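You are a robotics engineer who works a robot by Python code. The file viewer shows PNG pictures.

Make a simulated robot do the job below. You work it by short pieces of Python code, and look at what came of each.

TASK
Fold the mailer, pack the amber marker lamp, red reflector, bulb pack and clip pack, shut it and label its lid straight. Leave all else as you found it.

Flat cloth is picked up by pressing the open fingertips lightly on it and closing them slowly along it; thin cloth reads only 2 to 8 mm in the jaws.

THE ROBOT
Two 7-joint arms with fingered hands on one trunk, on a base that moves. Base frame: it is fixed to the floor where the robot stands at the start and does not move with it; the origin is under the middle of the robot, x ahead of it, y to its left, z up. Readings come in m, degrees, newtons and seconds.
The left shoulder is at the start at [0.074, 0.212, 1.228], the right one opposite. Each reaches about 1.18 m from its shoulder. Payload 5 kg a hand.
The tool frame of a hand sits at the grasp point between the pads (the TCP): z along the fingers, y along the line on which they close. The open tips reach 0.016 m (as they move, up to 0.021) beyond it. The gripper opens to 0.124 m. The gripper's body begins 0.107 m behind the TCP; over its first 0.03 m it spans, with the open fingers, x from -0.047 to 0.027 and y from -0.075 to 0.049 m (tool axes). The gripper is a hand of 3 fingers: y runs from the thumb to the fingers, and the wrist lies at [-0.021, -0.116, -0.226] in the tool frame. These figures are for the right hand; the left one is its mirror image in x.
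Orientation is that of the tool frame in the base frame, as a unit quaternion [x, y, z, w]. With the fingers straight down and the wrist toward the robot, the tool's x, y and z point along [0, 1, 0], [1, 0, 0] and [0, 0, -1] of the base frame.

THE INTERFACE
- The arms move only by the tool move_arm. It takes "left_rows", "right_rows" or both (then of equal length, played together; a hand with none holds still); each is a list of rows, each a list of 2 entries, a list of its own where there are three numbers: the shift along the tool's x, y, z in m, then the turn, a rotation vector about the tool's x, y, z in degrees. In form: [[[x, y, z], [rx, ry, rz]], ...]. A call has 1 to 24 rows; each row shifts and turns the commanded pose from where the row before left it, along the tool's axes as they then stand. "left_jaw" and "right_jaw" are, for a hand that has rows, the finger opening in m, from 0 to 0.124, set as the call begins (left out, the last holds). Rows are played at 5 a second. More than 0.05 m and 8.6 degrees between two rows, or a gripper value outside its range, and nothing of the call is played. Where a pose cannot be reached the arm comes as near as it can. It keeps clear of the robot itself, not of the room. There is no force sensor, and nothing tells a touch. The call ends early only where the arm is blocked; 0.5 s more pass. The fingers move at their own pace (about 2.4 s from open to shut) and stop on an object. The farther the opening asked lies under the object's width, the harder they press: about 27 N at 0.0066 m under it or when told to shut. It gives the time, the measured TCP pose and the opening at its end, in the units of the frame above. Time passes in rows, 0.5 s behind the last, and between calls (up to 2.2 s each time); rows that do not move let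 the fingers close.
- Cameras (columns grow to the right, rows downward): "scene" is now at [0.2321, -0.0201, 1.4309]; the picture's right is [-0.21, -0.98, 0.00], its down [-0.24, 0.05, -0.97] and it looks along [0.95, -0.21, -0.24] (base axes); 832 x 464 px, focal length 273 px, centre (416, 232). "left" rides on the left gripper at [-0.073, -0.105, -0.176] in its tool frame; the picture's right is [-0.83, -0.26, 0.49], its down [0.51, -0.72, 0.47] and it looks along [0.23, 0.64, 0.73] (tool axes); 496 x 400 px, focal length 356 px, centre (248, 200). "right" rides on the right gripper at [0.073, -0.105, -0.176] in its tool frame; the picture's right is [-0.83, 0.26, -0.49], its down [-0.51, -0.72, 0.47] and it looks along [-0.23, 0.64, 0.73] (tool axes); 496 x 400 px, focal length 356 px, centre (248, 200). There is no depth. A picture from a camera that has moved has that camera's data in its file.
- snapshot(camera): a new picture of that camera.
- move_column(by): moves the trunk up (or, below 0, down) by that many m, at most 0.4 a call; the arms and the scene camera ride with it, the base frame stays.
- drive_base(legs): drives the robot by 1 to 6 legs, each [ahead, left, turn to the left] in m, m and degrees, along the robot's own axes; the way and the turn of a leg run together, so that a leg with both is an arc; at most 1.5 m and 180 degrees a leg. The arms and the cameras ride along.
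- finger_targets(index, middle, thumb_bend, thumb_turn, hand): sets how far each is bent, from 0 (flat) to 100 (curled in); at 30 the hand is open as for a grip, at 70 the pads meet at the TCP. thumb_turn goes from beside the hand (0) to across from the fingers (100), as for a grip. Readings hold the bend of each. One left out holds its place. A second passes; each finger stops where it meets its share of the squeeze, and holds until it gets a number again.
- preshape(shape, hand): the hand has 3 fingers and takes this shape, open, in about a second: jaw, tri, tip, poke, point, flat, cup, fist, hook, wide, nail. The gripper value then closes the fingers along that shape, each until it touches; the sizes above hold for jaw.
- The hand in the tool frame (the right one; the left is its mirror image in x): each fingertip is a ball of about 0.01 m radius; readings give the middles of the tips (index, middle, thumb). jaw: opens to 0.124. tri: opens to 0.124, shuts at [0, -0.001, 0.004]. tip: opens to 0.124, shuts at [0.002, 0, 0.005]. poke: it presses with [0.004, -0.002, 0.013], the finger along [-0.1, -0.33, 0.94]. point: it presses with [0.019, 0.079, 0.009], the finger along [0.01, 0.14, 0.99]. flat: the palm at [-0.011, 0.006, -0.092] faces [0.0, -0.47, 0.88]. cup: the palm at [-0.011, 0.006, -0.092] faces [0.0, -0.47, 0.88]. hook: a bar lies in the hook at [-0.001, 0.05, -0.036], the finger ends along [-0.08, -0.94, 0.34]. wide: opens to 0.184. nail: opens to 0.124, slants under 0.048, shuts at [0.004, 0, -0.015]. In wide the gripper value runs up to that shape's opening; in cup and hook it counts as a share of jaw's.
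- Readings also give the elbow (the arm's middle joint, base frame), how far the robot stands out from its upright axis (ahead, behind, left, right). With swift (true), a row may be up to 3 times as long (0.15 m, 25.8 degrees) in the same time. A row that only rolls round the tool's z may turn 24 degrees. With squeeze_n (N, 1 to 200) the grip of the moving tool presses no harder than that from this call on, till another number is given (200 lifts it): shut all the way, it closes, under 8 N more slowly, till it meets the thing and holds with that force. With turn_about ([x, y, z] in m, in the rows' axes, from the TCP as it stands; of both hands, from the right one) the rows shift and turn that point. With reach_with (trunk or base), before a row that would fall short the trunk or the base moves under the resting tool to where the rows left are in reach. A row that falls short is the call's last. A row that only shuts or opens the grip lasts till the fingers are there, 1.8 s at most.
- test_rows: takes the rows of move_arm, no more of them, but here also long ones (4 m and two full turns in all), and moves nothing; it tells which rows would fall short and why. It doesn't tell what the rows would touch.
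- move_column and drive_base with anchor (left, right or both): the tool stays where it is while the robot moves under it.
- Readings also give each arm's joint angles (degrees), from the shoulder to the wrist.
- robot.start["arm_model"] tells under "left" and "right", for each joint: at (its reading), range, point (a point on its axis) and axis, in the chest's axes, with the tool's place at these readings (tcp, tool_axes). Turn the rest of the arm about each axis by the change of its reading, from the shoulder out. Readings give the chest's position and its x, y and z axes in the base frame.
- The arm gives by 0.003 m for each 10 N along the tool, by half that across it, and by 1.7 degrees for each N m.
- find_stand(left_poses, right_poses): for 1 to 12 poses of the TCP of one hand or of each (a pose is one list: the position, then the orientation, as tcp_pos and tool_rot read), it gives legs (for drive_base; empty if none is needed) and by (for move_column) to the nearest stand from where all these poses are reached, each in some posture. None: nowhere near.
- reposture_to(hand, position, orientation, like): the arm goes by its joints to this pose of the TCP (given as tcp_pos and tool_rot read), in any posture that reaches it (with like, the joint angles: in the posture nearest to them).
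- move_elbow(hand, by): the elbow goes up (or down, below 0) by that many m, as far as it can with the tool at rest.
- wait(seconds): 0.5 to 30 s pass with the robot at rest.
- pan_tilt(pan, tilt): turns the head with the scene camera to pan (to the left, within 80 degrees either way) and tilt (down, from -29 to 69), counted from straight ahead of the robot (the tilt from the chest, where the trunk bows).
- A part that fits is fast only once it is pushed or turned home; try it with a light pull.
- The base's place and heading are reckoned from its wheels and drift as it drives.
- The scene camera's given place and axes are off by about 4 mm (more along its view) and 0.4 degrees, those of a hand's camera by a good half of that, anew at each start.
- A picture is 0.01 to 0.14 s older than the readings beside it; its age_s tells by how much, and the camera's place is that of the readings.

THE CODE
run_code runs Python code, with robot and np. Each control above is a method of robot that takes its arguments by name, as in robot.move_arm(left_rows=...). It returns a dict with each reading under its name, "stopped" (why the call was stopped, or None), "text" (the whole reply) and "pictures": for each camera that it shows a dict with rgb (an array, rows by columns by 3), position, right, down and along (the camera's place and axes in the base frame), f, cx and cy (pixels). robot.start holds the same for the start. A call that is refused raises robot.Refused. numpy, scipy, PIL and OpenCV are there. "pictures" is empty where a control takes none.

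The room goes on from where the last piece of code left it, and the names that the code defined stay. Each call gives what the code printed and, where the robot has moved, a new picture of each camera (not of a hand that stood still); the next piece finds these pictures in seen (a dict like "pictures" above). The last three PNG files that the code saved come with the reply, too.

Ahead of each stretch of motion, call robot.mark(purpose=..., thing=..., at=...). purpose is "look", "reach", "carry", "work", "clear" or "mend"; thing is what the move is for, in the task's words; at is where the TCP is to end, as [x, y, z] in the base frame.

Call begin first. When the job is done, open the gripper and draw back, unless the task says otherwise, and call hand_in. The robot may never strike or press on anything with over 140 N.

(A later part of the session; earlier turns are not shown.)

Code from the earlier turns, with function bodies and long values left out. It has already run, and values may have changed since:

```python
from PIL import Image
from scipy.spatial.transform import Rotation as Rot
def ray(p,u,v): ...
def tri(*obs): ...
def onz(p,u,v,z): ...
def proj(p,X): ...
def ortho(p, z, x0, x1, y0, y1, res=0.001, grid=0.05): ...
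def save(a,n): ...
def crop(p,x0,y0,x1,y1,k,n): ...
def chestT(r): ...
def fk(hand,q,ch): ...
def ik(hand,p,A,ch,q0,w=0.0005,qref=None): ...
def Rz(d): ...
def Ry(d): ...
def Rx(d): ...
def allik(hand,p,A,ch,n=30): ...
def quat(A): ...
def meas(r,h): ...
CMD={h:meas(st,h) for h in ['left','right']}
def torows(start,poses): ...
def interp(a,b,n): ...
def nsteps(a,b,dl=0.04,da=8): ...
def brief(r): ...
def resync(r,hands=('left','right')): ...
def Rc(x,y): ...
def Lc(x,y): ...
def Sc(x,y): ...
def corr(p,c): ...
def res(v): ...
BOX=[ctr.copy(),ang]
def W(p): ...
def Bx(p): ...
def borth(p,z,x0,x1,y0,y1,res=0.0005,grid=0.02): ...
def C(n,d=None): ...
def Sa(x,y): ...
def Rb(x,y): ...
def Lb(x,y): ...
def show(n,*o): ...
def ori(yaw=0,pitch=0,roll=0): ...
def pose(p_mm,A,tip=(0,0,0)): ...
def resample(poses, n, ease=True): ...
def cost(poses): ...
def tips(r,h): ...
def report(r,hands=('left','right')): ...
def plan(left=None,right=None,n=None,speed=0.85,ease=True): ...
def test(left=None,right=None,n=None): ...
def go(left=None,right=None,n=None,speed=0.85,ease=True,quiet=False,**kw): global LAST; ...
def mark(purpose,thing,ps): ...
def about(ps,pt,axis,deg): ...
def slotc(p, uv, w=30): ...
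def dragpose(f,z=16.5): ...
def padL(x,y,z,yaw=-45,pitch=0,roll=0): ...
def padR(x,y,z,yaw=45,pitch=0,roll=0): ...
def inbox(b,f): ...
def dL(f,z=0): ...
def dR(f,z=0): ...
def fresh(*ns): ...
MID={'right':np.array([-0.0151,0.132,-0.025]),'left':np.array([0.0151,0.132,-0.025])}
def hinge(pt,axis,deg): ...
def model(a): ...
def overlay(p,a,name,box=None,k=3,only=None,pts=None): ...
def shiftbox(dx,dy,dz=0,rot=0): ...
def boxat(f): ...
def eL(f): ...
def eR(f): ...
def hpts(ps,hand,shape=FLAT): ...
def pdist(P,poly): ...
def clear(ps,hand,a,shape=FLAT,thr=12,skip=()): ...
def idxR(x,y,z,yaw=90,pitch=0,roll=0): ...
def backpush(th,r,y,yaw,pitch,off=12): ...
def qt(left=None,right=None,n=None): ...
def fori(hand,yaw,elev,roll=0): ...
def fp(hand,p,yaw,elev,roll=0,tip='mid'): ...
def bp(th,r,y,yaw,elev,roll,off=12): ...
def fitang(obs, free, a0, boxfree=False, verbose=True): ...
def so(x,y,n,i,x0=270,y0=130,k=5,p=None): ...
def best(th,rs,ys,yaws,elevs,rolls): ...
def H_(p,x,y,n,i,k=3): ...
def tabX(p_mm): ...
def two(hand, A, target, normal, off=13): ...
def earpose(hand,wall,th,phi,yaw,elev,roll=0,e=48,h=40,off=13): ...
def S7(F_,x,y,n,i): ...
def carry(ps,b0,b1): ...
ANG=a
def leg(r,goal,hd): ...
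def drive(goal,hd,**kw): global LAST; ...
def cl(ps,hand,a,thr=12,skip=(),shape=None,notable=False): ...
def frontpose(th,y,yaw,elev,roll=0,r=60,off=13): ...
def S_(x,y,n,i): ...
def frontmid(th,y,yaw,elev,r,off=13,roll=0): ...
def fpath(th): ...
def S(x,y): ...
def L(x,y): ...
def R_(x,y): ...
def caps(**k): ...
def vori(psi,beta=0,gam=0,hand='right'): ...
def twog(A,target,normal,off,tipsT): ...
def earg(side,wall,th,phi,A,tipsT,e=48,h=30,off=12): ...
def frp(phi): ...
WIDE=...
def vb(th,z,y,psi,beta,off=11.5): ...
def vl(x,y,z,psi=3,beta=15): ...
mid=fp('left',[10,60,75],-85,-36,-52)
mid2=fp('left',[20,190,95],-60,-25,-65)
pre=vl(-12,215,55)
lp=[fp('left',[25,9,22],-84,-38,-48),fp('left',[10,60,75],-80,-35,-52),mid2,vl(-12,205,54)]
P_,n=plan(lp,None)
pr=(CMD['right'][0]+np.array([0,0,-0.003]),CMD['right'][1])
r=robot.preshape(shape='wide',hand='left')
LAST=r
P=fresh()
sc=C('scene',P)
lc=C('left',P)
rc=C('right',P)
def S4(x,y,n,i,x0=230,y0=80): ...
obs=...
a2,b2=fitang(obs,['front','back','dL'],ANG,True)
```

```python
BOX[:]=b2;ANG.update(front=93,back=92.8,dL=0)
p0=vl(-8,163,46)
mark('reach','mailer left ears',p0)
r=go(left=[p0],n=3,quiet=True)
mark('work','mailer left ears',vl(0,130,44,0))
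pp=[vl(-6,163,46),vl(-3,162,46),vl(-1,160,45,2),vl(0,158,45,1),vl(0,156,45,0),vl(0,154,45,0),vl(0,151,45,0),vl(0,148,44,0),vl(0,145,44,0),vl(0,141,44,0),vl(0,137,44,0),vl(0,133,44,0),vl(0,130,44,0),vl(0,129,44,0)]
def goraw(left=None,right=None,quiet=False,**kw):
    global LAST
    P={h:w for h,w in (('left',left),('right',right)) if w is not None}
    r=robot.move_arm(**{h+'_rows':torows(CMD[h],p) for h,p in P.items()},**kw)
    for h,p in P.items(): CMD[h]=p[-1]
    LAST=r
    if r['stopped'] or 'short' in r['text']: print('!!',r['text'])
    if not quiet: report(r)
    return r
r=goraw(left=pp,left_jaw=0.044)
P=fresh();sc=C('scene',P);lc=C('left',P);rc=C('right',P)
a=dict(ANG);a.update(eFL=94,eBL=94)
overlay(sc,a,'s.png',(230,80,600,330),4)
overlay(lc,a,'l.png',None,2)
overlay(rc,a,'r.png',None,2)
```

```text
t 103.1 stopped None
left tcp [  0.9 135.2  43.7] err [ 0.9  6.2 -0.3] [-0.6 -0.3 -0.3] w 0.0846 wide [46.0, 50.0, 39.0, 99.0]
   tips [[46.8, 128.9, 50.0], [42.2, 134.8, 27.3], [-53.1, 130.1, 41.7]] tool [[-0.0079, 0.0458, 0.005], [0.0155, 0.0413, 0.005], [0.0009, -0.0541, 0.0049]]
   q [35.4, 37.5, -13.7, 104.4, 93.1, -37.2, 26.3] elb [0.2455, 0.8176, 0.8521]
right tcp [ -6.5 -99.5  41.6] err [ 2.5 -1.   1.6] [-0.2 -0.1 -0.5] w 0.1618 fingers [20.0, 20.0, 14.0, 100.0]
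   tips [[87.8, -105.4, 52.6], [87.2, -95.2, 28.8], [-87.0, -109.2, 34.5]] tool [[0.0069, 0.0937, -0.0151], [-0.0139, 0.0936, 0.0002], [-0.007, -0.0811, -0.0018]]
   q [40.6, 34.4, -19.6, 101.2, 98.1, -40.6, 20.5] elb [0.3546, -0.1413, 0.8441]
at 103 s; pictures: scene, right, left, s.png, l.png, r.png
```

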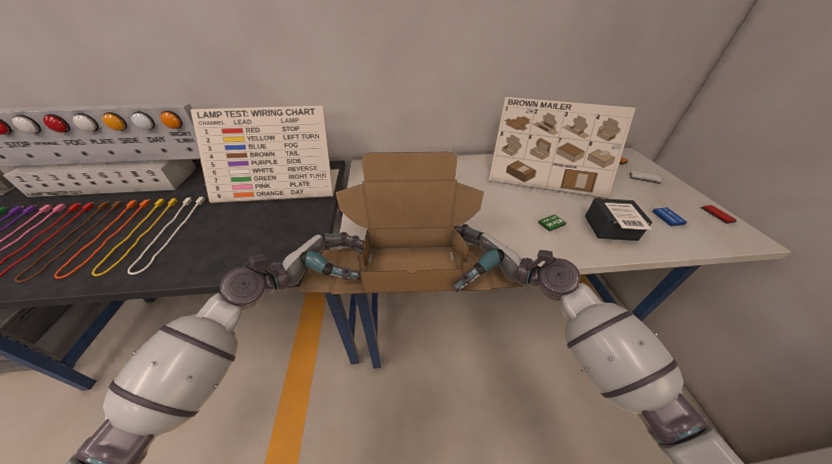

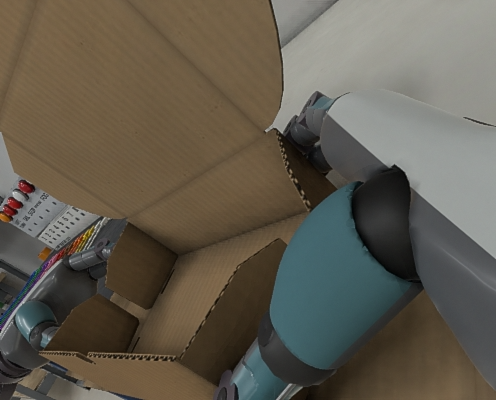

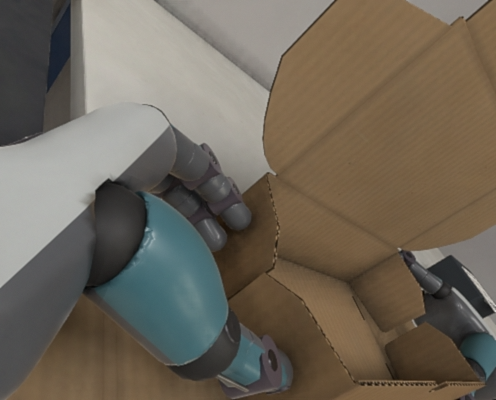

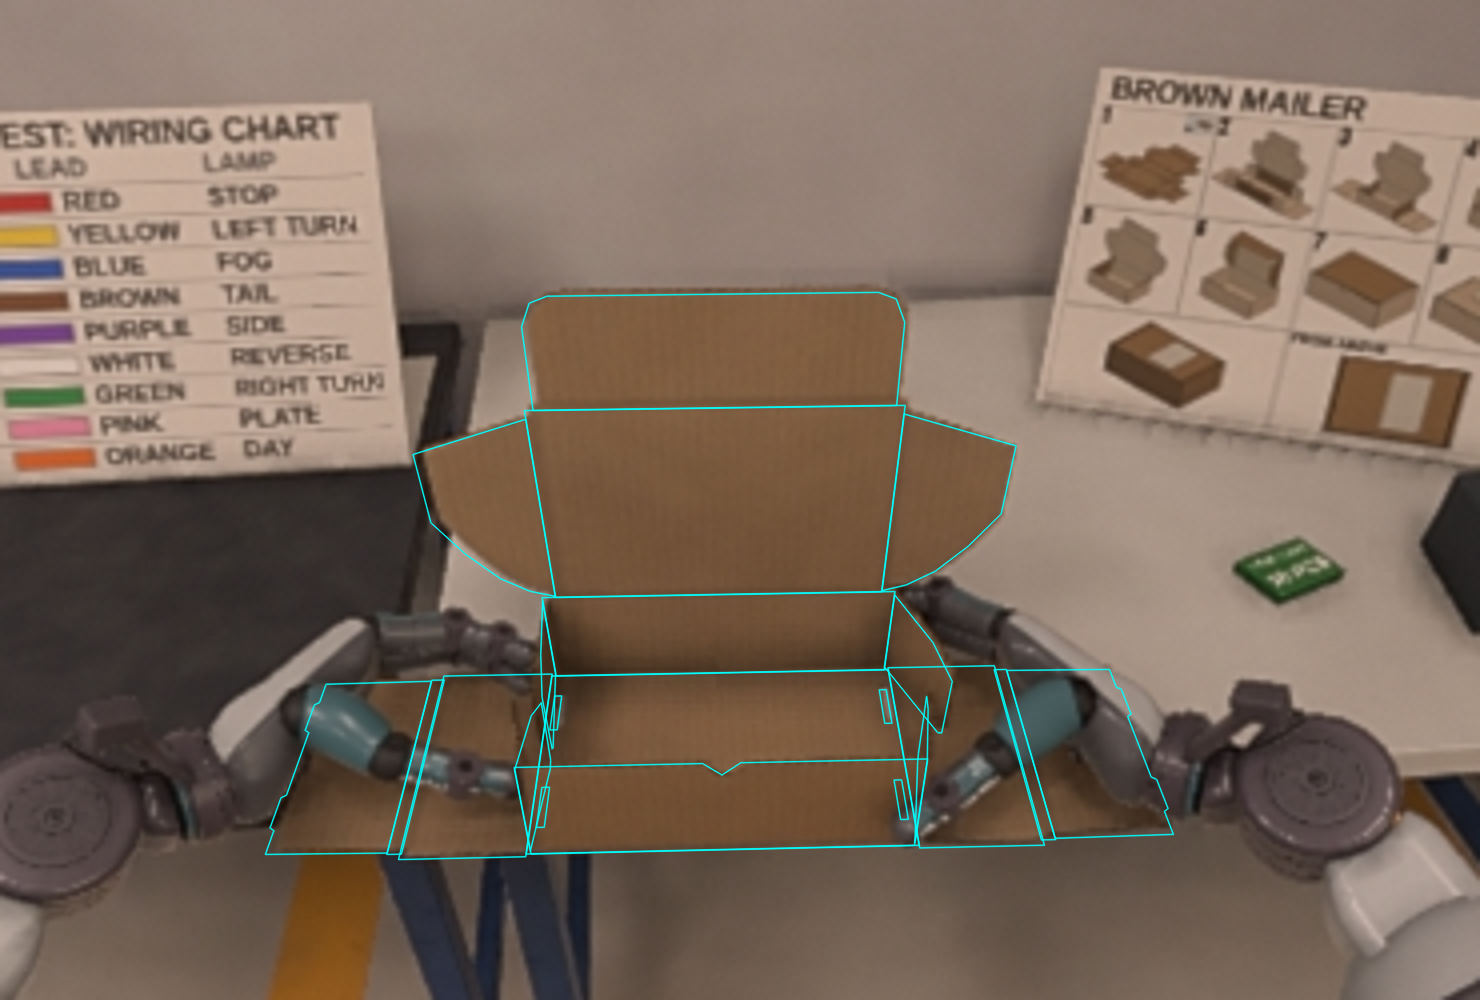

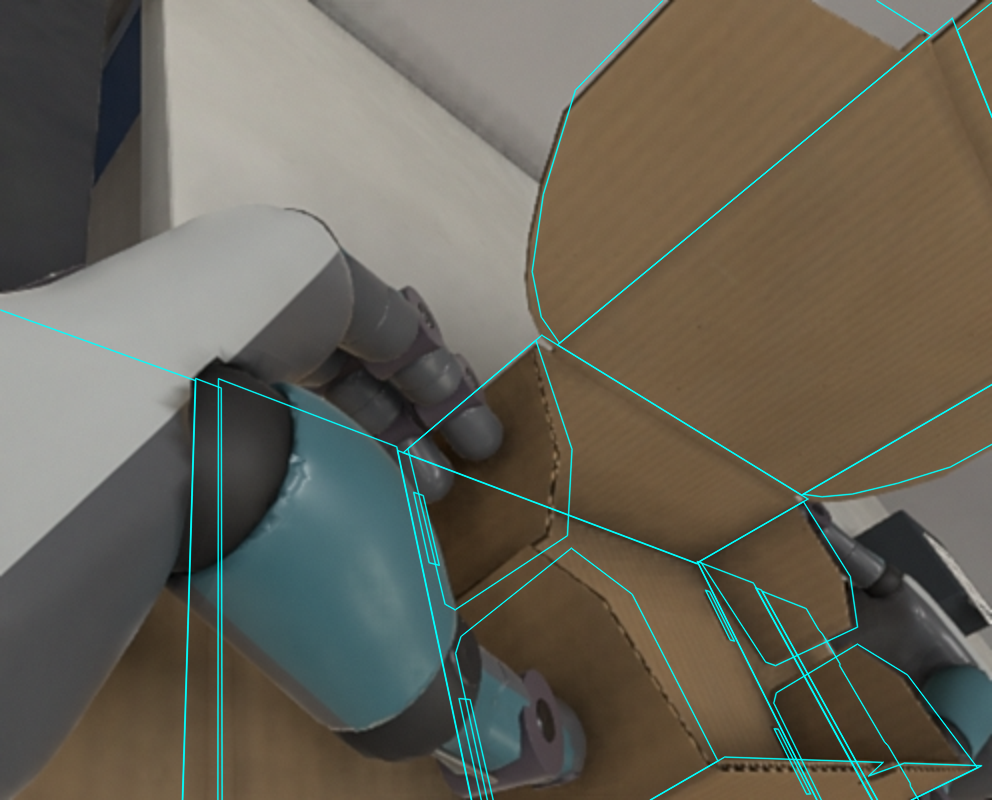

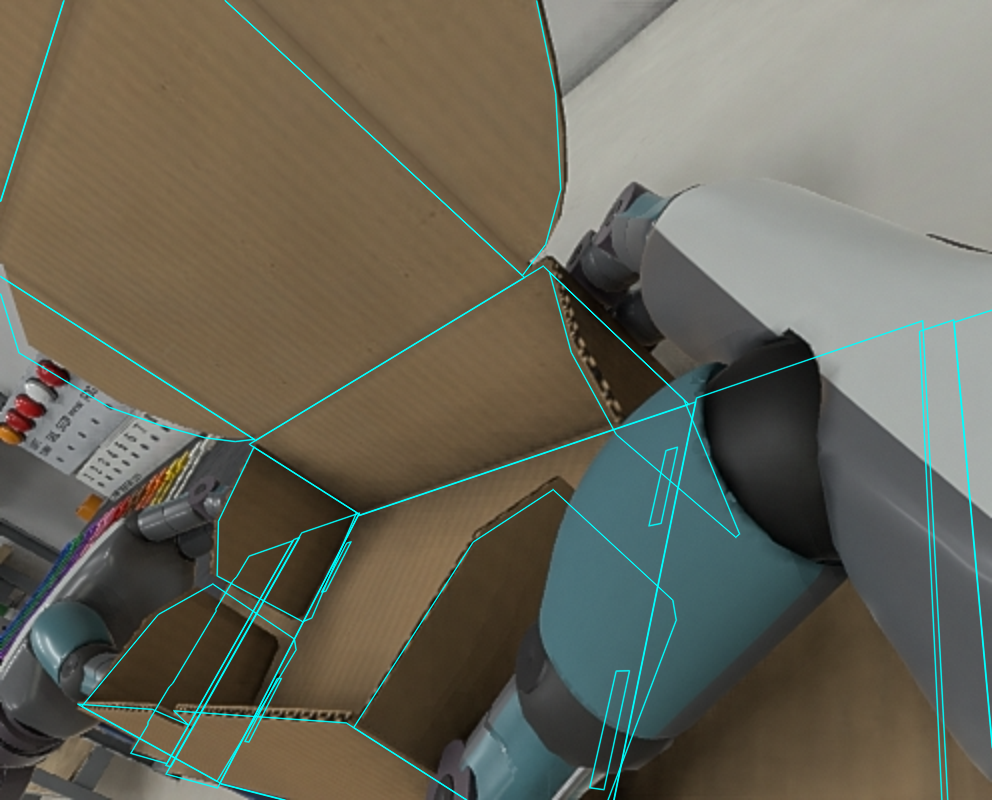

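```python
r=goraw(left=[vl(0,140,44,0),vl(0,147,44,0),vl(0,149,44,0),vl(0,149,44,0)],left_jaw=0.034)
P=fresh();sc=C('scene',P);lc=C('left',P);rc=C('right',P)
a=dict(ANG);a.update(eFL=82,eBL=84)
overlay(sc,a,'s.png',(230,80,600,330),4)
overlay(lc,a,'l.png',None,2)
overlay(rc,a,'r.png',None,2)
```

```text
t 104.4 stopped None
left tcp [ -0.7 149.2  43.9] err [-0.7  0.2 -0.1] [ 0.2 -0.1 -0.1] w 0.0302 wide [62.0, 60.0, 60.0, 100.0]
   tips [[22.7, 143.0, 50.5], [24.4, 149.5, 27.5], [-25.8, 147.1, 42.7]] tool [[-0.008, 0.0234, 0.0042], [0.0159, 0.0251, 0.0038], [0.0007, -0.0251, 0.0024]]
   q [35.0, 38.0, -12.3, 103.5, 96.0, -39.1, 23.6] elb [0.2437, 0.8247, 0.8555]
right tcp [ -7.6 -97.6  43.3] err [1.3 0.9 3.3] [-0.4 -0.3 -0.5] w 0.1609 fingers [19.0, 19.0, 14.0, 100.0]
   tips [[86.7, -103.8, 54.5], [86.9, -93.4, 30.4], [-88.2, -107.0, 36.0]] tool [[0.0069, 0.0937, -0.0151], [-0.0142, 0.0944, 0.0005], [-0.007, -0.0811, -0.0018]]
   q [40.5, 34.3, -19.8, 101.4, 97.6, -40.2, 20.8] elb [0.3527, -0.1425, 0.8425]
at 105 s; pictures: scene, left, s.png, l.png, r.png
```

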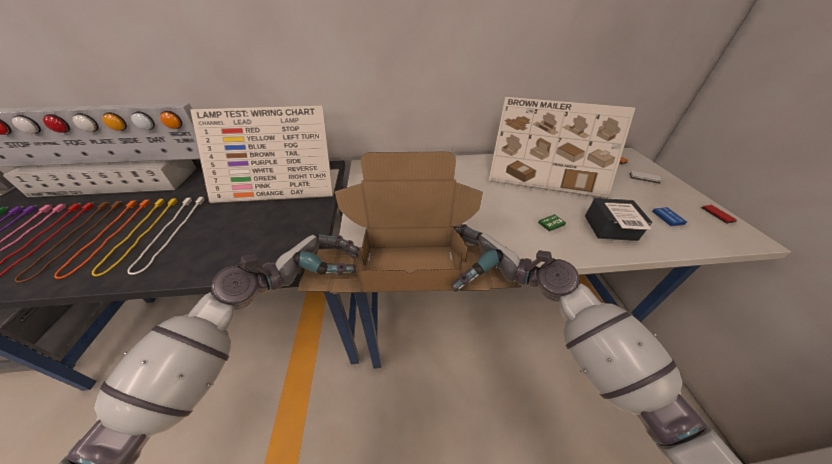

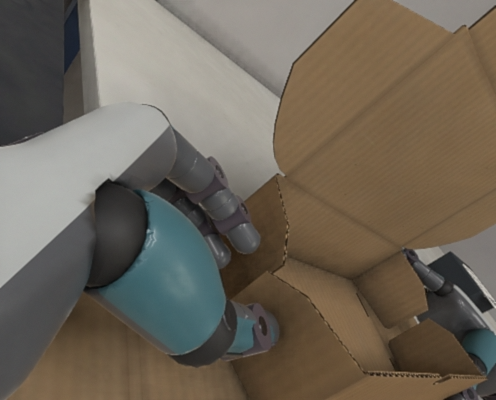

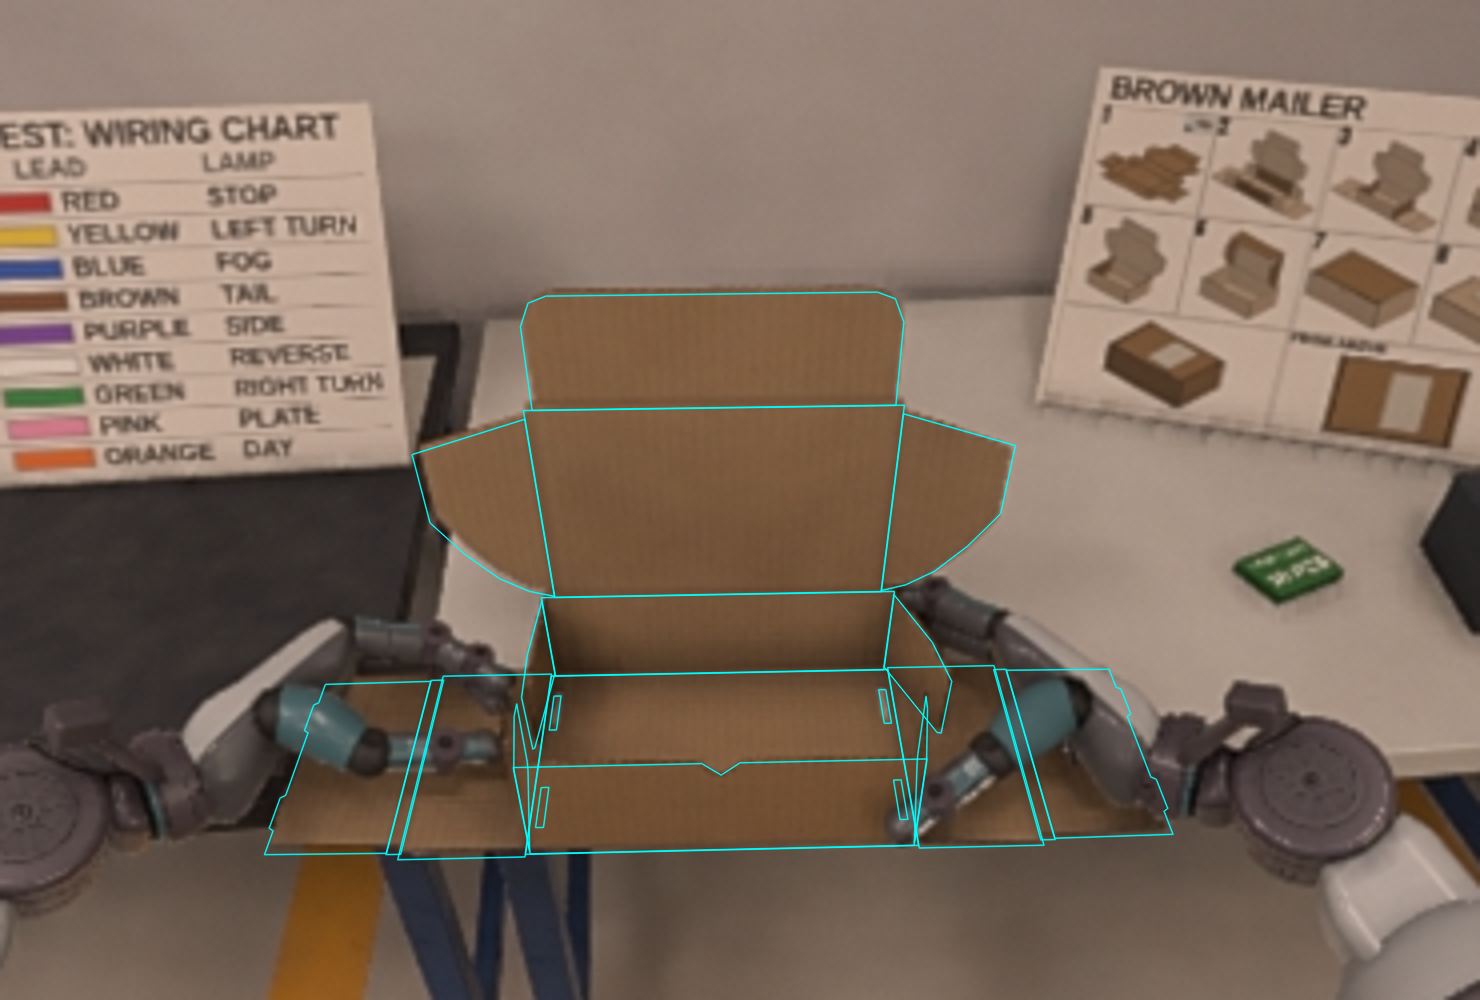

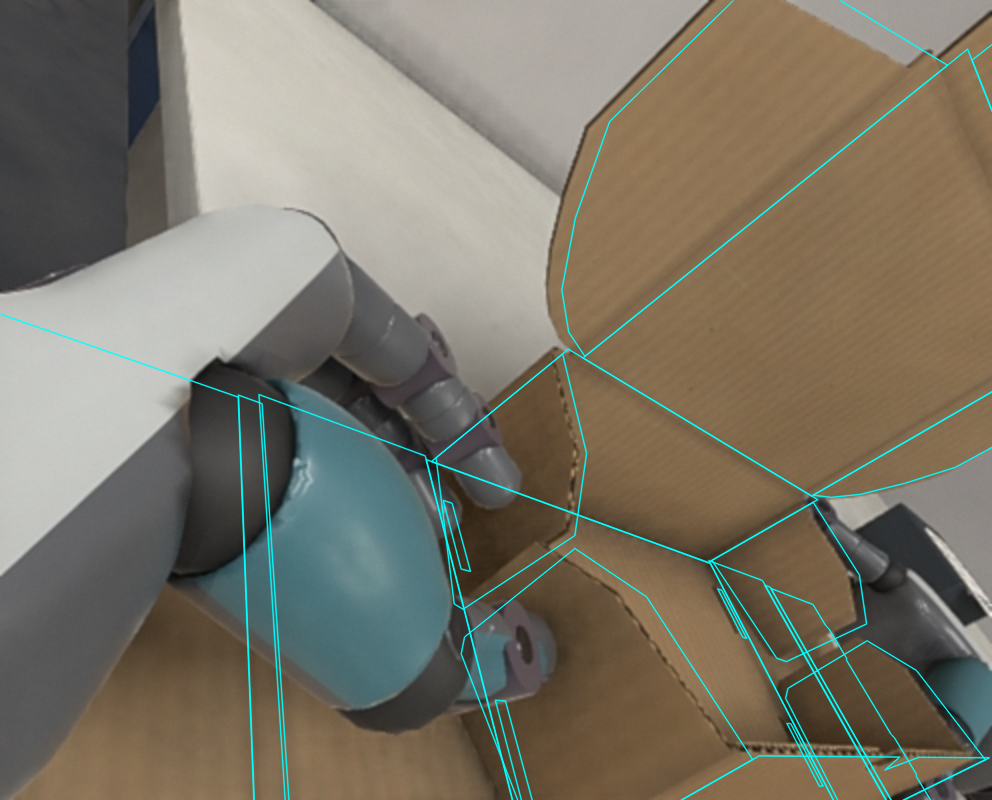

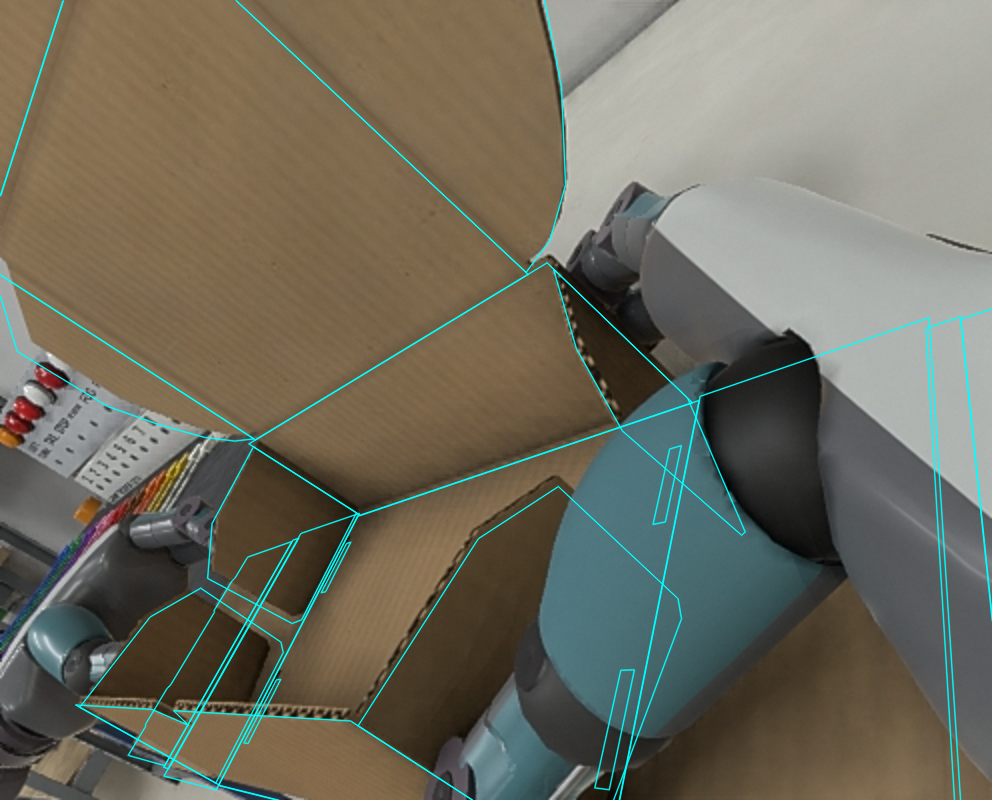

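```python
r=goraw(left=[vl(0,143,43,-2),vl(0,136,43,-4),vl(0,130,43,-5),vl(0,125,43,-5),vl(0,121,43,-5)])
P=fresh();sc=C('scene',P);lc=C('left',P);rc=C('right',P)
a=dict(ANG);a.update(eFL=95,eBL=95)
overlay(sc,a,'s.png',(230,80,600,330),4)
overlay(lc,a,'l.png',None,2)
overlay(rc,a,'r.png',None,2)
```

```text
t 106.4 stopped None
left tcp [  0.3 123.6  42.4] err [ 0.3  2.6 -0.6] [ 0.2 -0.  -0.1] w 0.0322 wide [59.0, 59.0, 59.0, 100.0]
   tips [[26.7, 119.1, 49.8], [27.3, 124.7, 25.2], [-24.6, 119.4, 41.2]] tool [[-0.009, 0.0259, 0.0046], [0.0162, 0.0271, 0.0056], [0.0007, -0.0251, 0.0024]]
   q [33.7, 37.3, -14.7, 107.4, 84.6, -32.3, 34.2] elb [0.2371, 0.8188, 0.8483]
right tcp [  -7.4 -100.9   42.1] err [ 1.5 -2.4  2.1] [-0.6 -0.1 -0.4] w 0.1612 fingers [19.0, 19.0, 14.0, 100.0]
   tips [[88.6, -107.4, 53.2], [87.6, -98.8, 29.1], [-88.1, -109.9, 34.9]] tool [[0.0069, 0.0955, -0.0151], [-0.0146, 0.0948, -0.0012], [-0.007, -0.0811, -0.0018]]
   q [40.4, 34.5, -19.7, 101.5, 97.5, -40.0, 21.0] elb [0.3558, -0.1457, 0.8431]
at 107 s; pictures: scene, left, s.png, l.png, r.png
```

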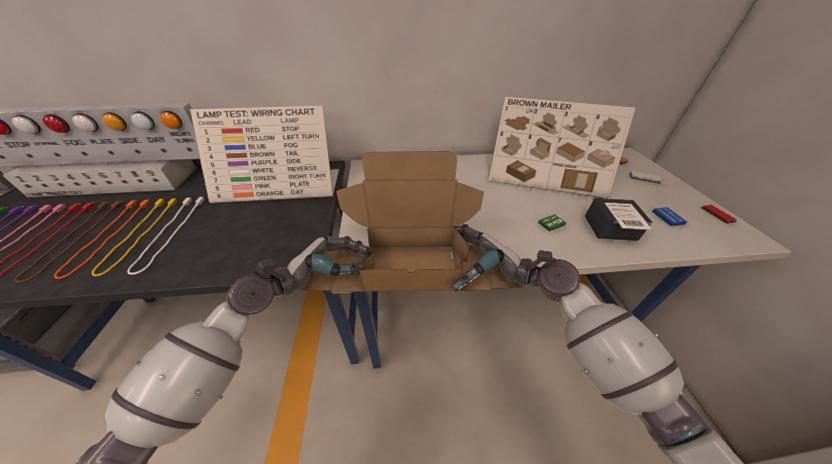

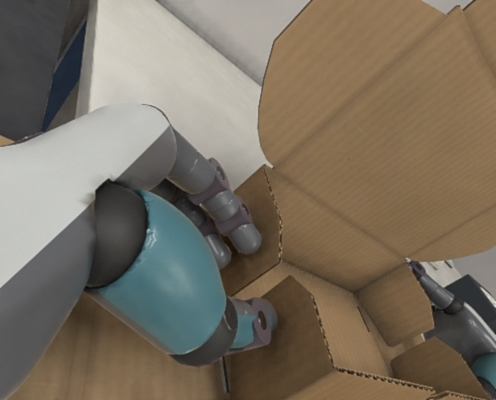

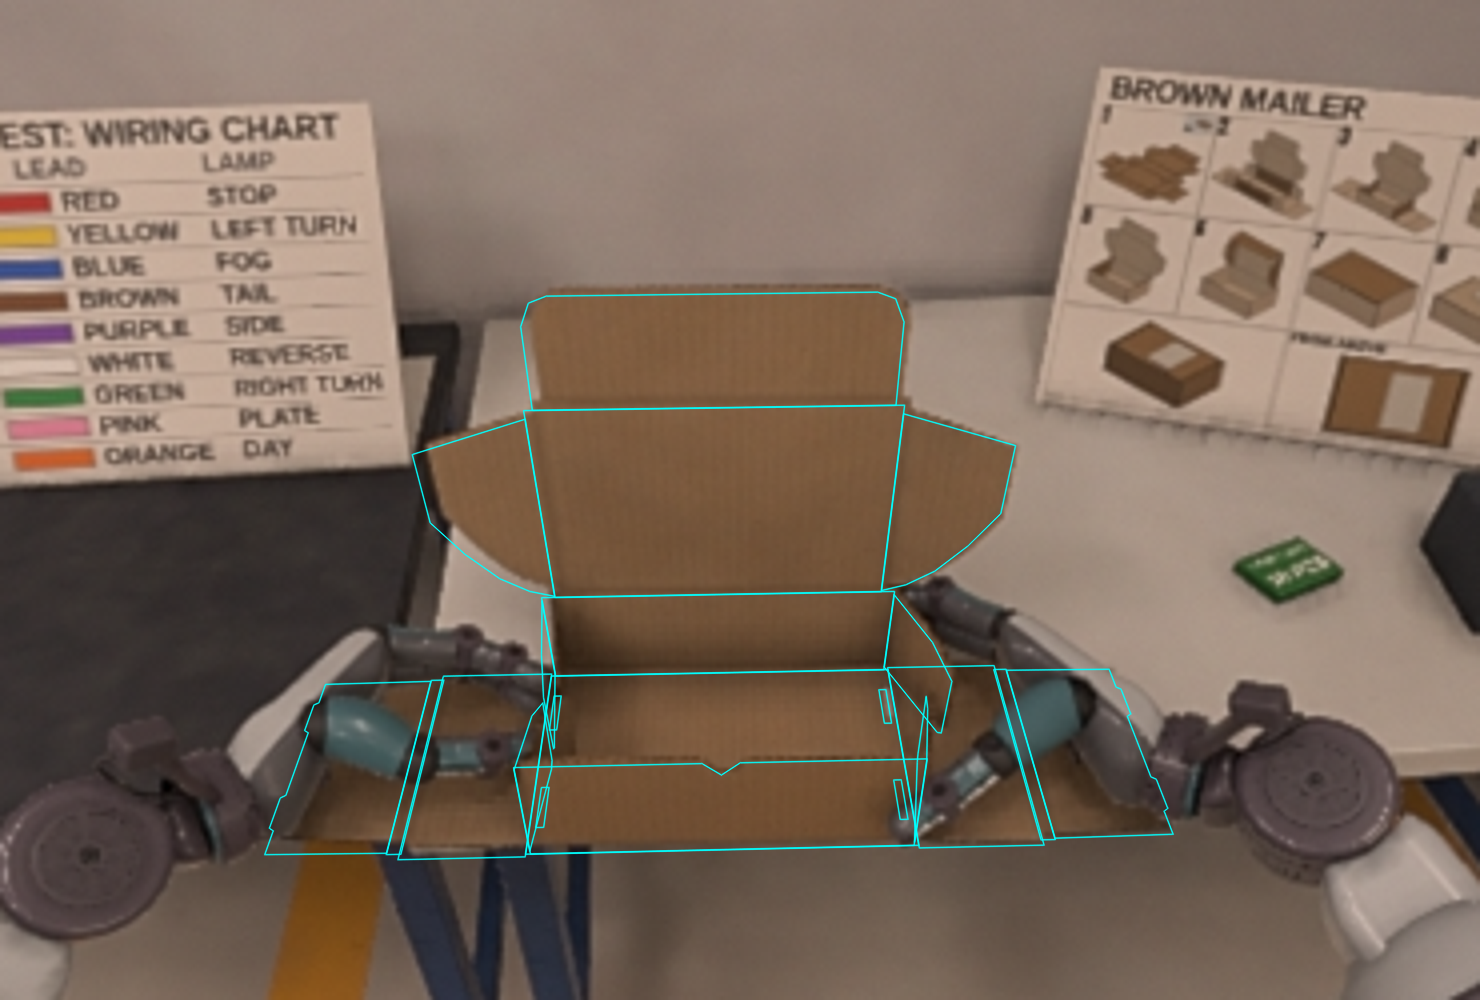

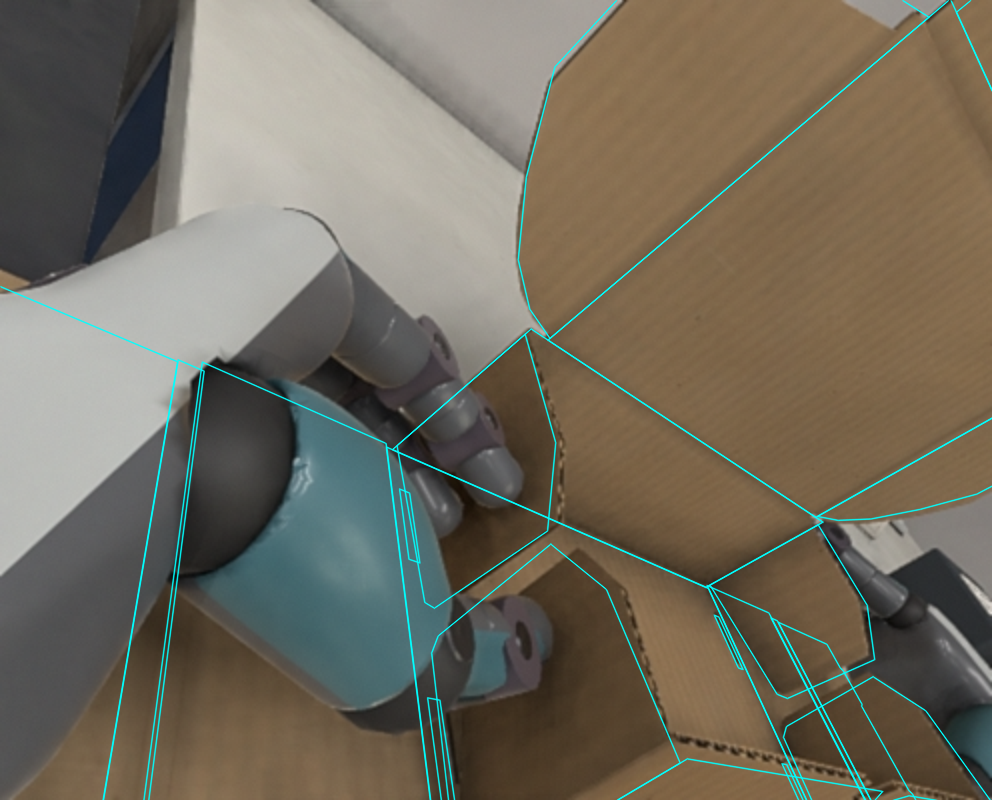

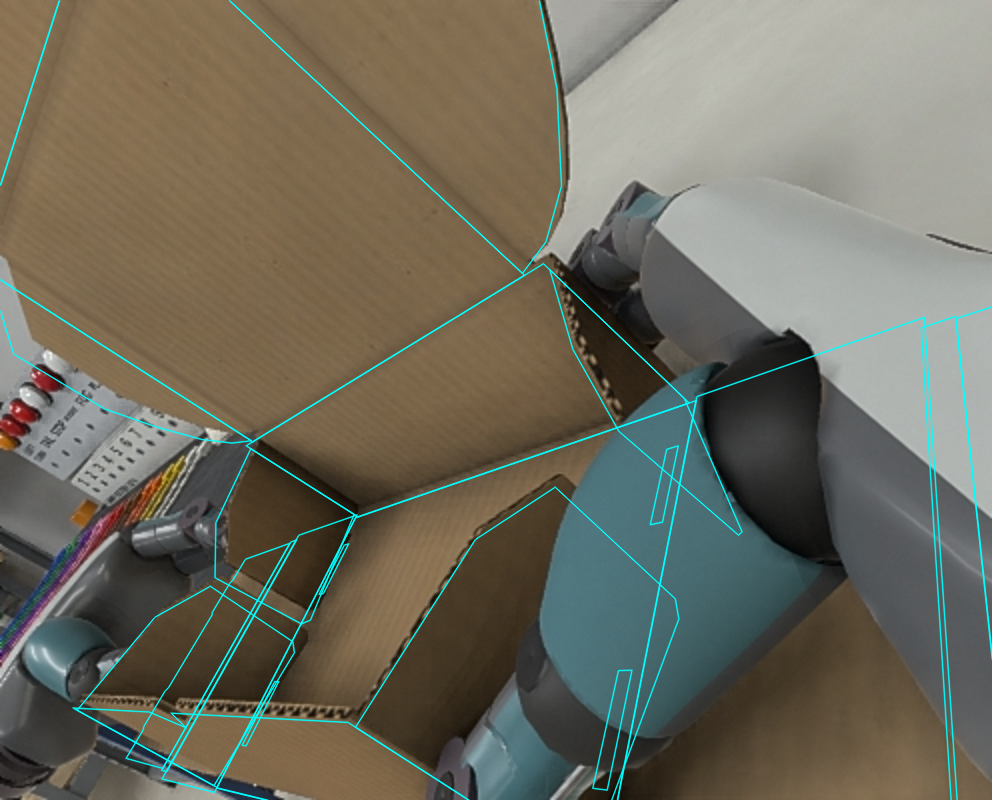

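```python
p,A=meas(LAST,'left')
def inplane(c,u,v,x):
    o,d=ray(c,u,v);o=A.T@(o-p);d=A.T@d;return ((o+d*(x-o[0])/d[0])*1000).round()
save(np.array(Image.fromarray(sc['rgb']).crop((280,220,400,300)).resize((1440,960),Image.BICUBIC)),'s.png')
for n,(x,y,xx) in dict(iMCP=(385,640,-.012),iPIP=(468,640,-.012),iDIP=(515,660,-.011),tb=(320,725,-.012),tMCP=(420,762,-.005),tIP=(492,748,0)).items(): print(n,inplane(sc,230+x/4,80+y/4,xx))
for n,(x,y,xx) in dict(iPIP=(432,345,-.022),iDIP=(490,420,-.02),itip=(495,480,-.009),tIP=(522,645,-.012)).items(): print(n,inplane(lc,x/2,y/2,xx))
```

```text
iMCP [-12.  42. -94.]
iPIP [-12.  50. -43.]
iDIP [-11.  37. -11.]
tb [ -12.  -35. -121.]
tMCP [ -5. -51. -62.]
tIP [  0. -31. -21.]
iPIP [-22.  34. -52.]
iDIP [-20.  27. -21.]
itip [-9. 20. -3.]
tIP [-12. -42. -28.]
at 107 s; pictures: s.png
```

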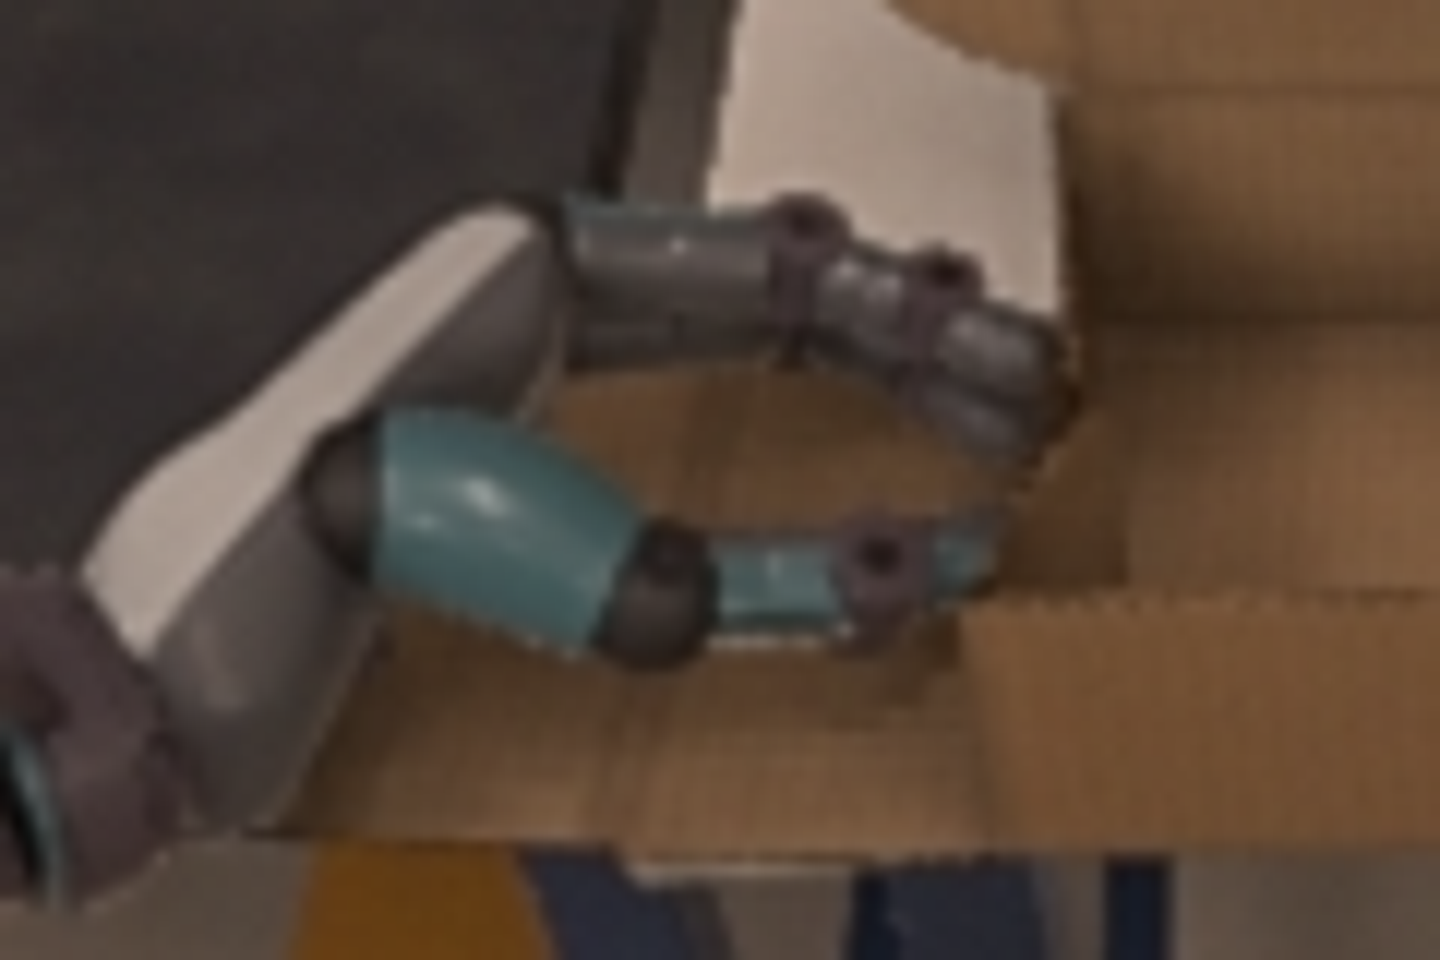

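```python
def link2(b,e,l1,l2,sgn):
    d=e-b;L=min(np.linalg.norm(d),l1+l2-1e-3);u=d/np.linalg.norm(d);a_=(l1**2-l2**2+L**2)/(2*L);h=np.sqrt(max(l1**2-a_**2,0))
    return b+a_*u+sgn*h*np.array([u[1],-u[0]])
def JAW(w):
    y=w/2+10;z=np.interp(w,[0,124,155,184],[4.5,4,-5,-18.5]);zt=np.interp(w,[0,124,155,184],[3.5,2,-6,-19.6])
    out={}
    for n,x0,x1,b,l1,l2,l3,a0,a1 in (('idx',12,8.5,(40,-88),50,32,20,-30,11),('mid',-14,-16,(44,-92),57,33,20,-40,-10)):
        an=np.radians(np.interp(w,[0,184],[a0,a1]));t=np.array([y,z]);D=t-l3*np.array([np.sin(an),np.cos(an)]);Pp=link2(np.array(b,float),D,l1,l2,1)
        out[n]=([(x0,*b),(x0,*Pp),((x0+x1)/2,*D),(x1,*t)],[12,12,11.5,10])
    an=np.radians(np.interp(w,[0,184],[35,-40]));t=np.array([-y-1,zt]);D=t-27*np.array([np.sin(an),np.cos(an)]);Pp=link2(np.array([-35.,-120]),D,58,43,-1)
    out['th']=([(12,-35,-120),(6,*Pp),(2,*D),(0,*t)],[21,16,14,11])
    return caps(**out)
def JT(w,hand):
    J=JAW(w);s=np.array([1 if hand=='right' else -1,1,1])
    return [np.array(J[k][1])*s for k in ('idx2','mid2','th2')]
print({k:(np.array(v[1])*1000).round().tolist() for k,v in JAW(32).items()})
def wing(side,o,rho,r):
    # point on the inner panel (y,z) and its outer normal
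    sy=1 if side=='L' else -1
    d=lambda t:np.array([0,sy*np.cos(np.radians(t)),np.sin(np.radians(t))])
    P=np.array([0,sy*122,0])+77*d(o)+9*d(o+rho/2)+r*d(o+rho)
    return P,d(o+rho-90)
def wang(side,o,rho,a=None):
    a=dict(a or ANG);a.update({'o'+side:o,'s'+side:rho/2,'i'+side:rho/2});return a
def pori(hand,pitch,gam=0,yaw=0):
    # pinch over a side wall from that hand's own side: fingers inside; pitch: tool z leans inward; gam: tool z leans forward
    if hand=='left': return Rz(BOX[1]+yaw)@Rx(-pitch)@Ry(-gam)@np.diag([1.,-1,-1])
    return Rz(BOX[1]-yaw)@Rx(pitch)@Ry(-gam)@np.diag([-1.,1,-1])
def slerp(A,B,s): return A@Rot.from_rotvec(Rot.from_matrix(A.T@B).as_rotvec()*s).as_matrix()
def wpose(hand,o,rho,x,A,w,r=55,off=11.5):
    side='L' if hand=='left' else 'R';P,m=wing(side,o,rho,r);T=JT(w,hand)
    Rb=Rz(-BOX[1])@A;q=[Rb@t*1000 for t in T[:2]];d=(q[1]-q[0])@m
    k=np.clip(0.5-d/24,0,1)   # weight of the middle finger
    ref=T[0]*(1-k)+T[1]*k;lead=min(0-k*d,(1-k)*d)
    p=pose(P+m*(off-lead)+[x,0,0],A,ref)
    return p
ANG.update(eFL=98,eBL=98,front=92,back=92)
w=66;h='left'
A0=vori(-25,0,hand=h)
keys=[(-3,0,-56,A0),(8,2,-56,A0),(20,6,-54,slerp(A0,pori(h,50,25),.08)),(35,12,-42,slerp(A0,pori(h,50,25),.22)),(50,18,-30,slerp(A0,pori(h,50,25),.42)),(65,24,-20,slerp(A0,pori(h,50,25),.62)),(78,29,-14,slerp(A0,pori(h,50,25),.8)),(90,35,-10,pori(h,50,25)),
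      (90,55,-6,pori(h,38,22)),(90,75,-4,pori(h,26,20)),(90,95,-4,pori(h,16,20)),(90,110,-4,pori(h,11,20))]
lift=[wpose(h,o,rho,x,A,w) for o,rho,x,A in keys]
for (o,rho,x,A),p in zip(keys,lift):
    T=JT(w,h);print(o,rho,[(Bx(p[0]+p[1]@t)*1000).round().tolist() for t in T],cl(p,h,wang('L',max(o,0),rho),shape=JAW(w),thr=8))
```

```text
{'idx0': [12.0, 53.0, -40.0], 'idx1': [10.0, 34.0, -14.0], 'idx2': [8.0, 26.0, 4.0], 'mid0': [-14.0, 59.0, -37.0], 'mid1': [-15.0, 37.0, -12.0], 'mid2': [-16.0, 26.0, 4.0], 'th0': [6.0, -48.0, -63.0], 'th1': [2.0, -37.0, -22.0], 'th2': [0.0, -27.0, 3.0], 'palmA': [-19.0, -55.0, -150.0], 'palmB': [0.0, -55.0, -150.0], 'wrist': [-21.0, -116.0, -226.0], 'cam': [78.0, -118.0, -192.0]}
-3 0 [[-56.0, 262.0, -19.0], [-56.0, 262.0, -43.0], [-135.0, 227.0, -27.0]] [(-3, 'mid0', 'table'), (-3, 'mid1', 'table'), (6, 'idx1', 'iL'), (6, 'idx2', 'iL')]
8 2 [[-56.0, 263.0, 10.0], [-56.0, 263.0, -14.0], [-135.0, 228.0, 2.0]] [(-3, 'mid0', 'table'), (-3, 'mid1', 'table'), (2, 'idx1', 'iL'), (2, 'idx2', 'iL')]
20 6 [[-54.0, 257.0, 44.0], [-51.0, 259.0, 19.0], [-133.0, 226.0, 23.0]] [(1, 'idx2', 'iL'), (6, 'idx1', 'iL')]
35 12 [[-42.0, 238.0, 82.0], [-34.0, 244.0, 60.0], [-117.0, 218.0, 42.0]] [(1, 'idx2', 'iL')]
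50 18 [[-30.0, 207.0, 113.0], [-16.0, 217.0, 96.0], [-91.0, 208.0, 51.0]] [(1, 'idx2', 'iL')]
65 24 [[-20.0, 169.0, 134.0], [-1.0, 180.0, 124.0], [-61.0, 192.0, 59.0]] [(1, 'idx2', 'iL')]
78 29 [[-16.0, 132.0, 141.0], [6.0, 143.0, 139.0], [-34.0, 174.0, 66.0]] [(1, 'idx2', 'iL')]
90 35 [[-12.0, 97.0, 137.0], [11.0, 105.0, 144.0], [-5.0, 157.0, 74.0]] [(1, 'idx2', 'iL')]
90 55 [[-9.0, 79.0, 126.0], [14.0, 85.0, 133.0], [-1.0, 151.0, 76.0]] [(1, 'idx2', 'iL')]
90 75 [[-8.0, 66.0, 110.0], [15.0, 70.0, 117.0], [-0.0, 146.0, 75.0]] [(1, 'idx2', 'iL')]
90 95 [[-8.0, 59.0, 90.0], [15.0, 61.0, 98.0], [-1.0, 144.0, 70.0]] [(1, 'idx2', 'iL')]
90 110 [[-9.0, 58.0, 74.0], [14.0, 60.0, 82.0], [-1.0, 144.0, 62.0]] [(1, 'idx2', 'iL')]
at 107 s; pictures: none, as the robot has not moved
```

```python
w=60
lift=[wpose(h,o,rho,x,A,w) for o,rho,x,A in keys]
I_=JT(w,h)[0]
appr=[vl(0,150,46,-6,14),pose([-30,205,55],vori(-12,10,hand=h),I_),pose([-85,250,42],vori(-20,5,hand=h),I_),pose([-108,262,15],vori(-24,1,hand=h),I_),pose([-106,262,-16],A0,I_),pose([-85,262,-21],A0,I_),lift[0]]
fin=pose([-4,118,33],pori(h,0,18))
print(qt(left=appr),qt(left=appr+lift[1:8]),qt(left=appr+lift[1:]+[fin]))
P_,n=plan(appr,None,11)
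for p in P_['left']: print((Bx(p[0]+p[1]@I_)*1000).round(),cl(p,h,ANG,shape=JAW(w),thr=8))
```

```text
(9, 'ok') (24, 'ok') (24, 'ok')
[ 40. 137.  52.] [(7, 'th2', 'eFL')]
[ 25. 161.  54.] []
[  0. 181.  54.] []
[-25. 201.  55.] []
[-49. 221.  50.] []
[-74. 241.  45.] []
[-96. 256.  29.] []
[-107.  262.    4.] []
[-95. 262. -19.] []
[-70. 262. -20.] [(7, 'idx1', 'iL'), (7, 'idx2', 'iL')]
[-56. 262. -19.] [(-5, 'mid0', 'table'), (-5, 'mid1', 'table'), (6, 'idx1', 'iL'), (6, 'idx2', 'iL')]
at 107 s; pictures: scene
```

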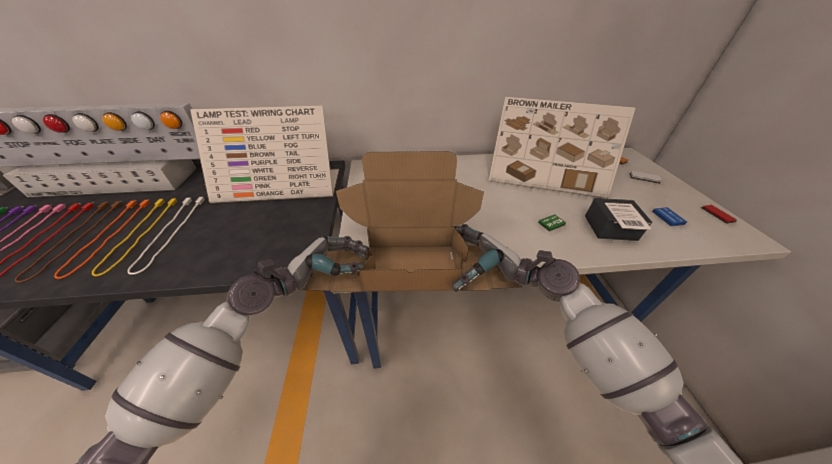

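```python
appr=[vl(0,150,46,-6,14),pose([-30,205,56],vori(-12,10,hand=h),I_),pose([-90,250,50],vori(-20,5,hand=h),I_),pose([-118,262,28],vori(-24,1,hand=h),I_),pose([-118,262,-12],A0,I_),pose([-98,262,-23],A0,I_),pose([-58,262,-21],A0,I_)]
mark('reach','mailer left side wall',appr[-1])
r=go(left=appr,n=13,left_jaw=0.060)
report(r,['right'])
P=fresh();sc=C('scene',P);lc=C('left',P);rc=C('right',P)
overlay(sc,ANG,'s.png',(230,80,600,330),4)
overlay(lc,ANG,'l.png',None,2)
overlay(rc,ANG,'r.png',None,2)
```

```text
rows 13
t 110.1 stopped None
left tcp [-96.  248.7 -29.1] err [ 0.1 -0.2  0.4] [-0.   0.1 -0.2] w 0.0593 wide [51.0, 51.0, 51.0, 100.0]
   tips [[-58.0, 262.0, -19.8], [-58.8, 260.7, -45.1], [-132.7, 228.1, -28.7]] tool [[-0.0094, 0.04, 0.004], [0.0159, 0.0388, 0.0049], [-0.0002, -0.042, 0.0032]]
   q [8.4, 19.9, 9.6, 108.7, 109.6, -28.8, 2.7] elb [0.0527, 0.689, 0.7959]
t 110.1 stopped None
right tcp [ -7.4 -97.5  41.7] err [1.6 1.  1.7] [-0.2 -0.3 -0.6] w 0.1612 fingers [19.0, 19.0, 14.0, 100.0]
   tips [[88.7, -103.2, 52.9], [87.2, -94.7, 30.5], [-86.8, -107.9, 34.1]] tool [[0.0069, 0.0955, -0.0151], [-0.0129, 0.0944, -0.0016], [-0.0076, -0.08, -0.0025]]
   q [40.5, 34.3, -19.9, 101.5, 97.6, -40.2, 20.9] elb [0.352, -0.1416, 0.8414]
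at 110 s; pictures: scene, left, s.png, l.png, r.png
```

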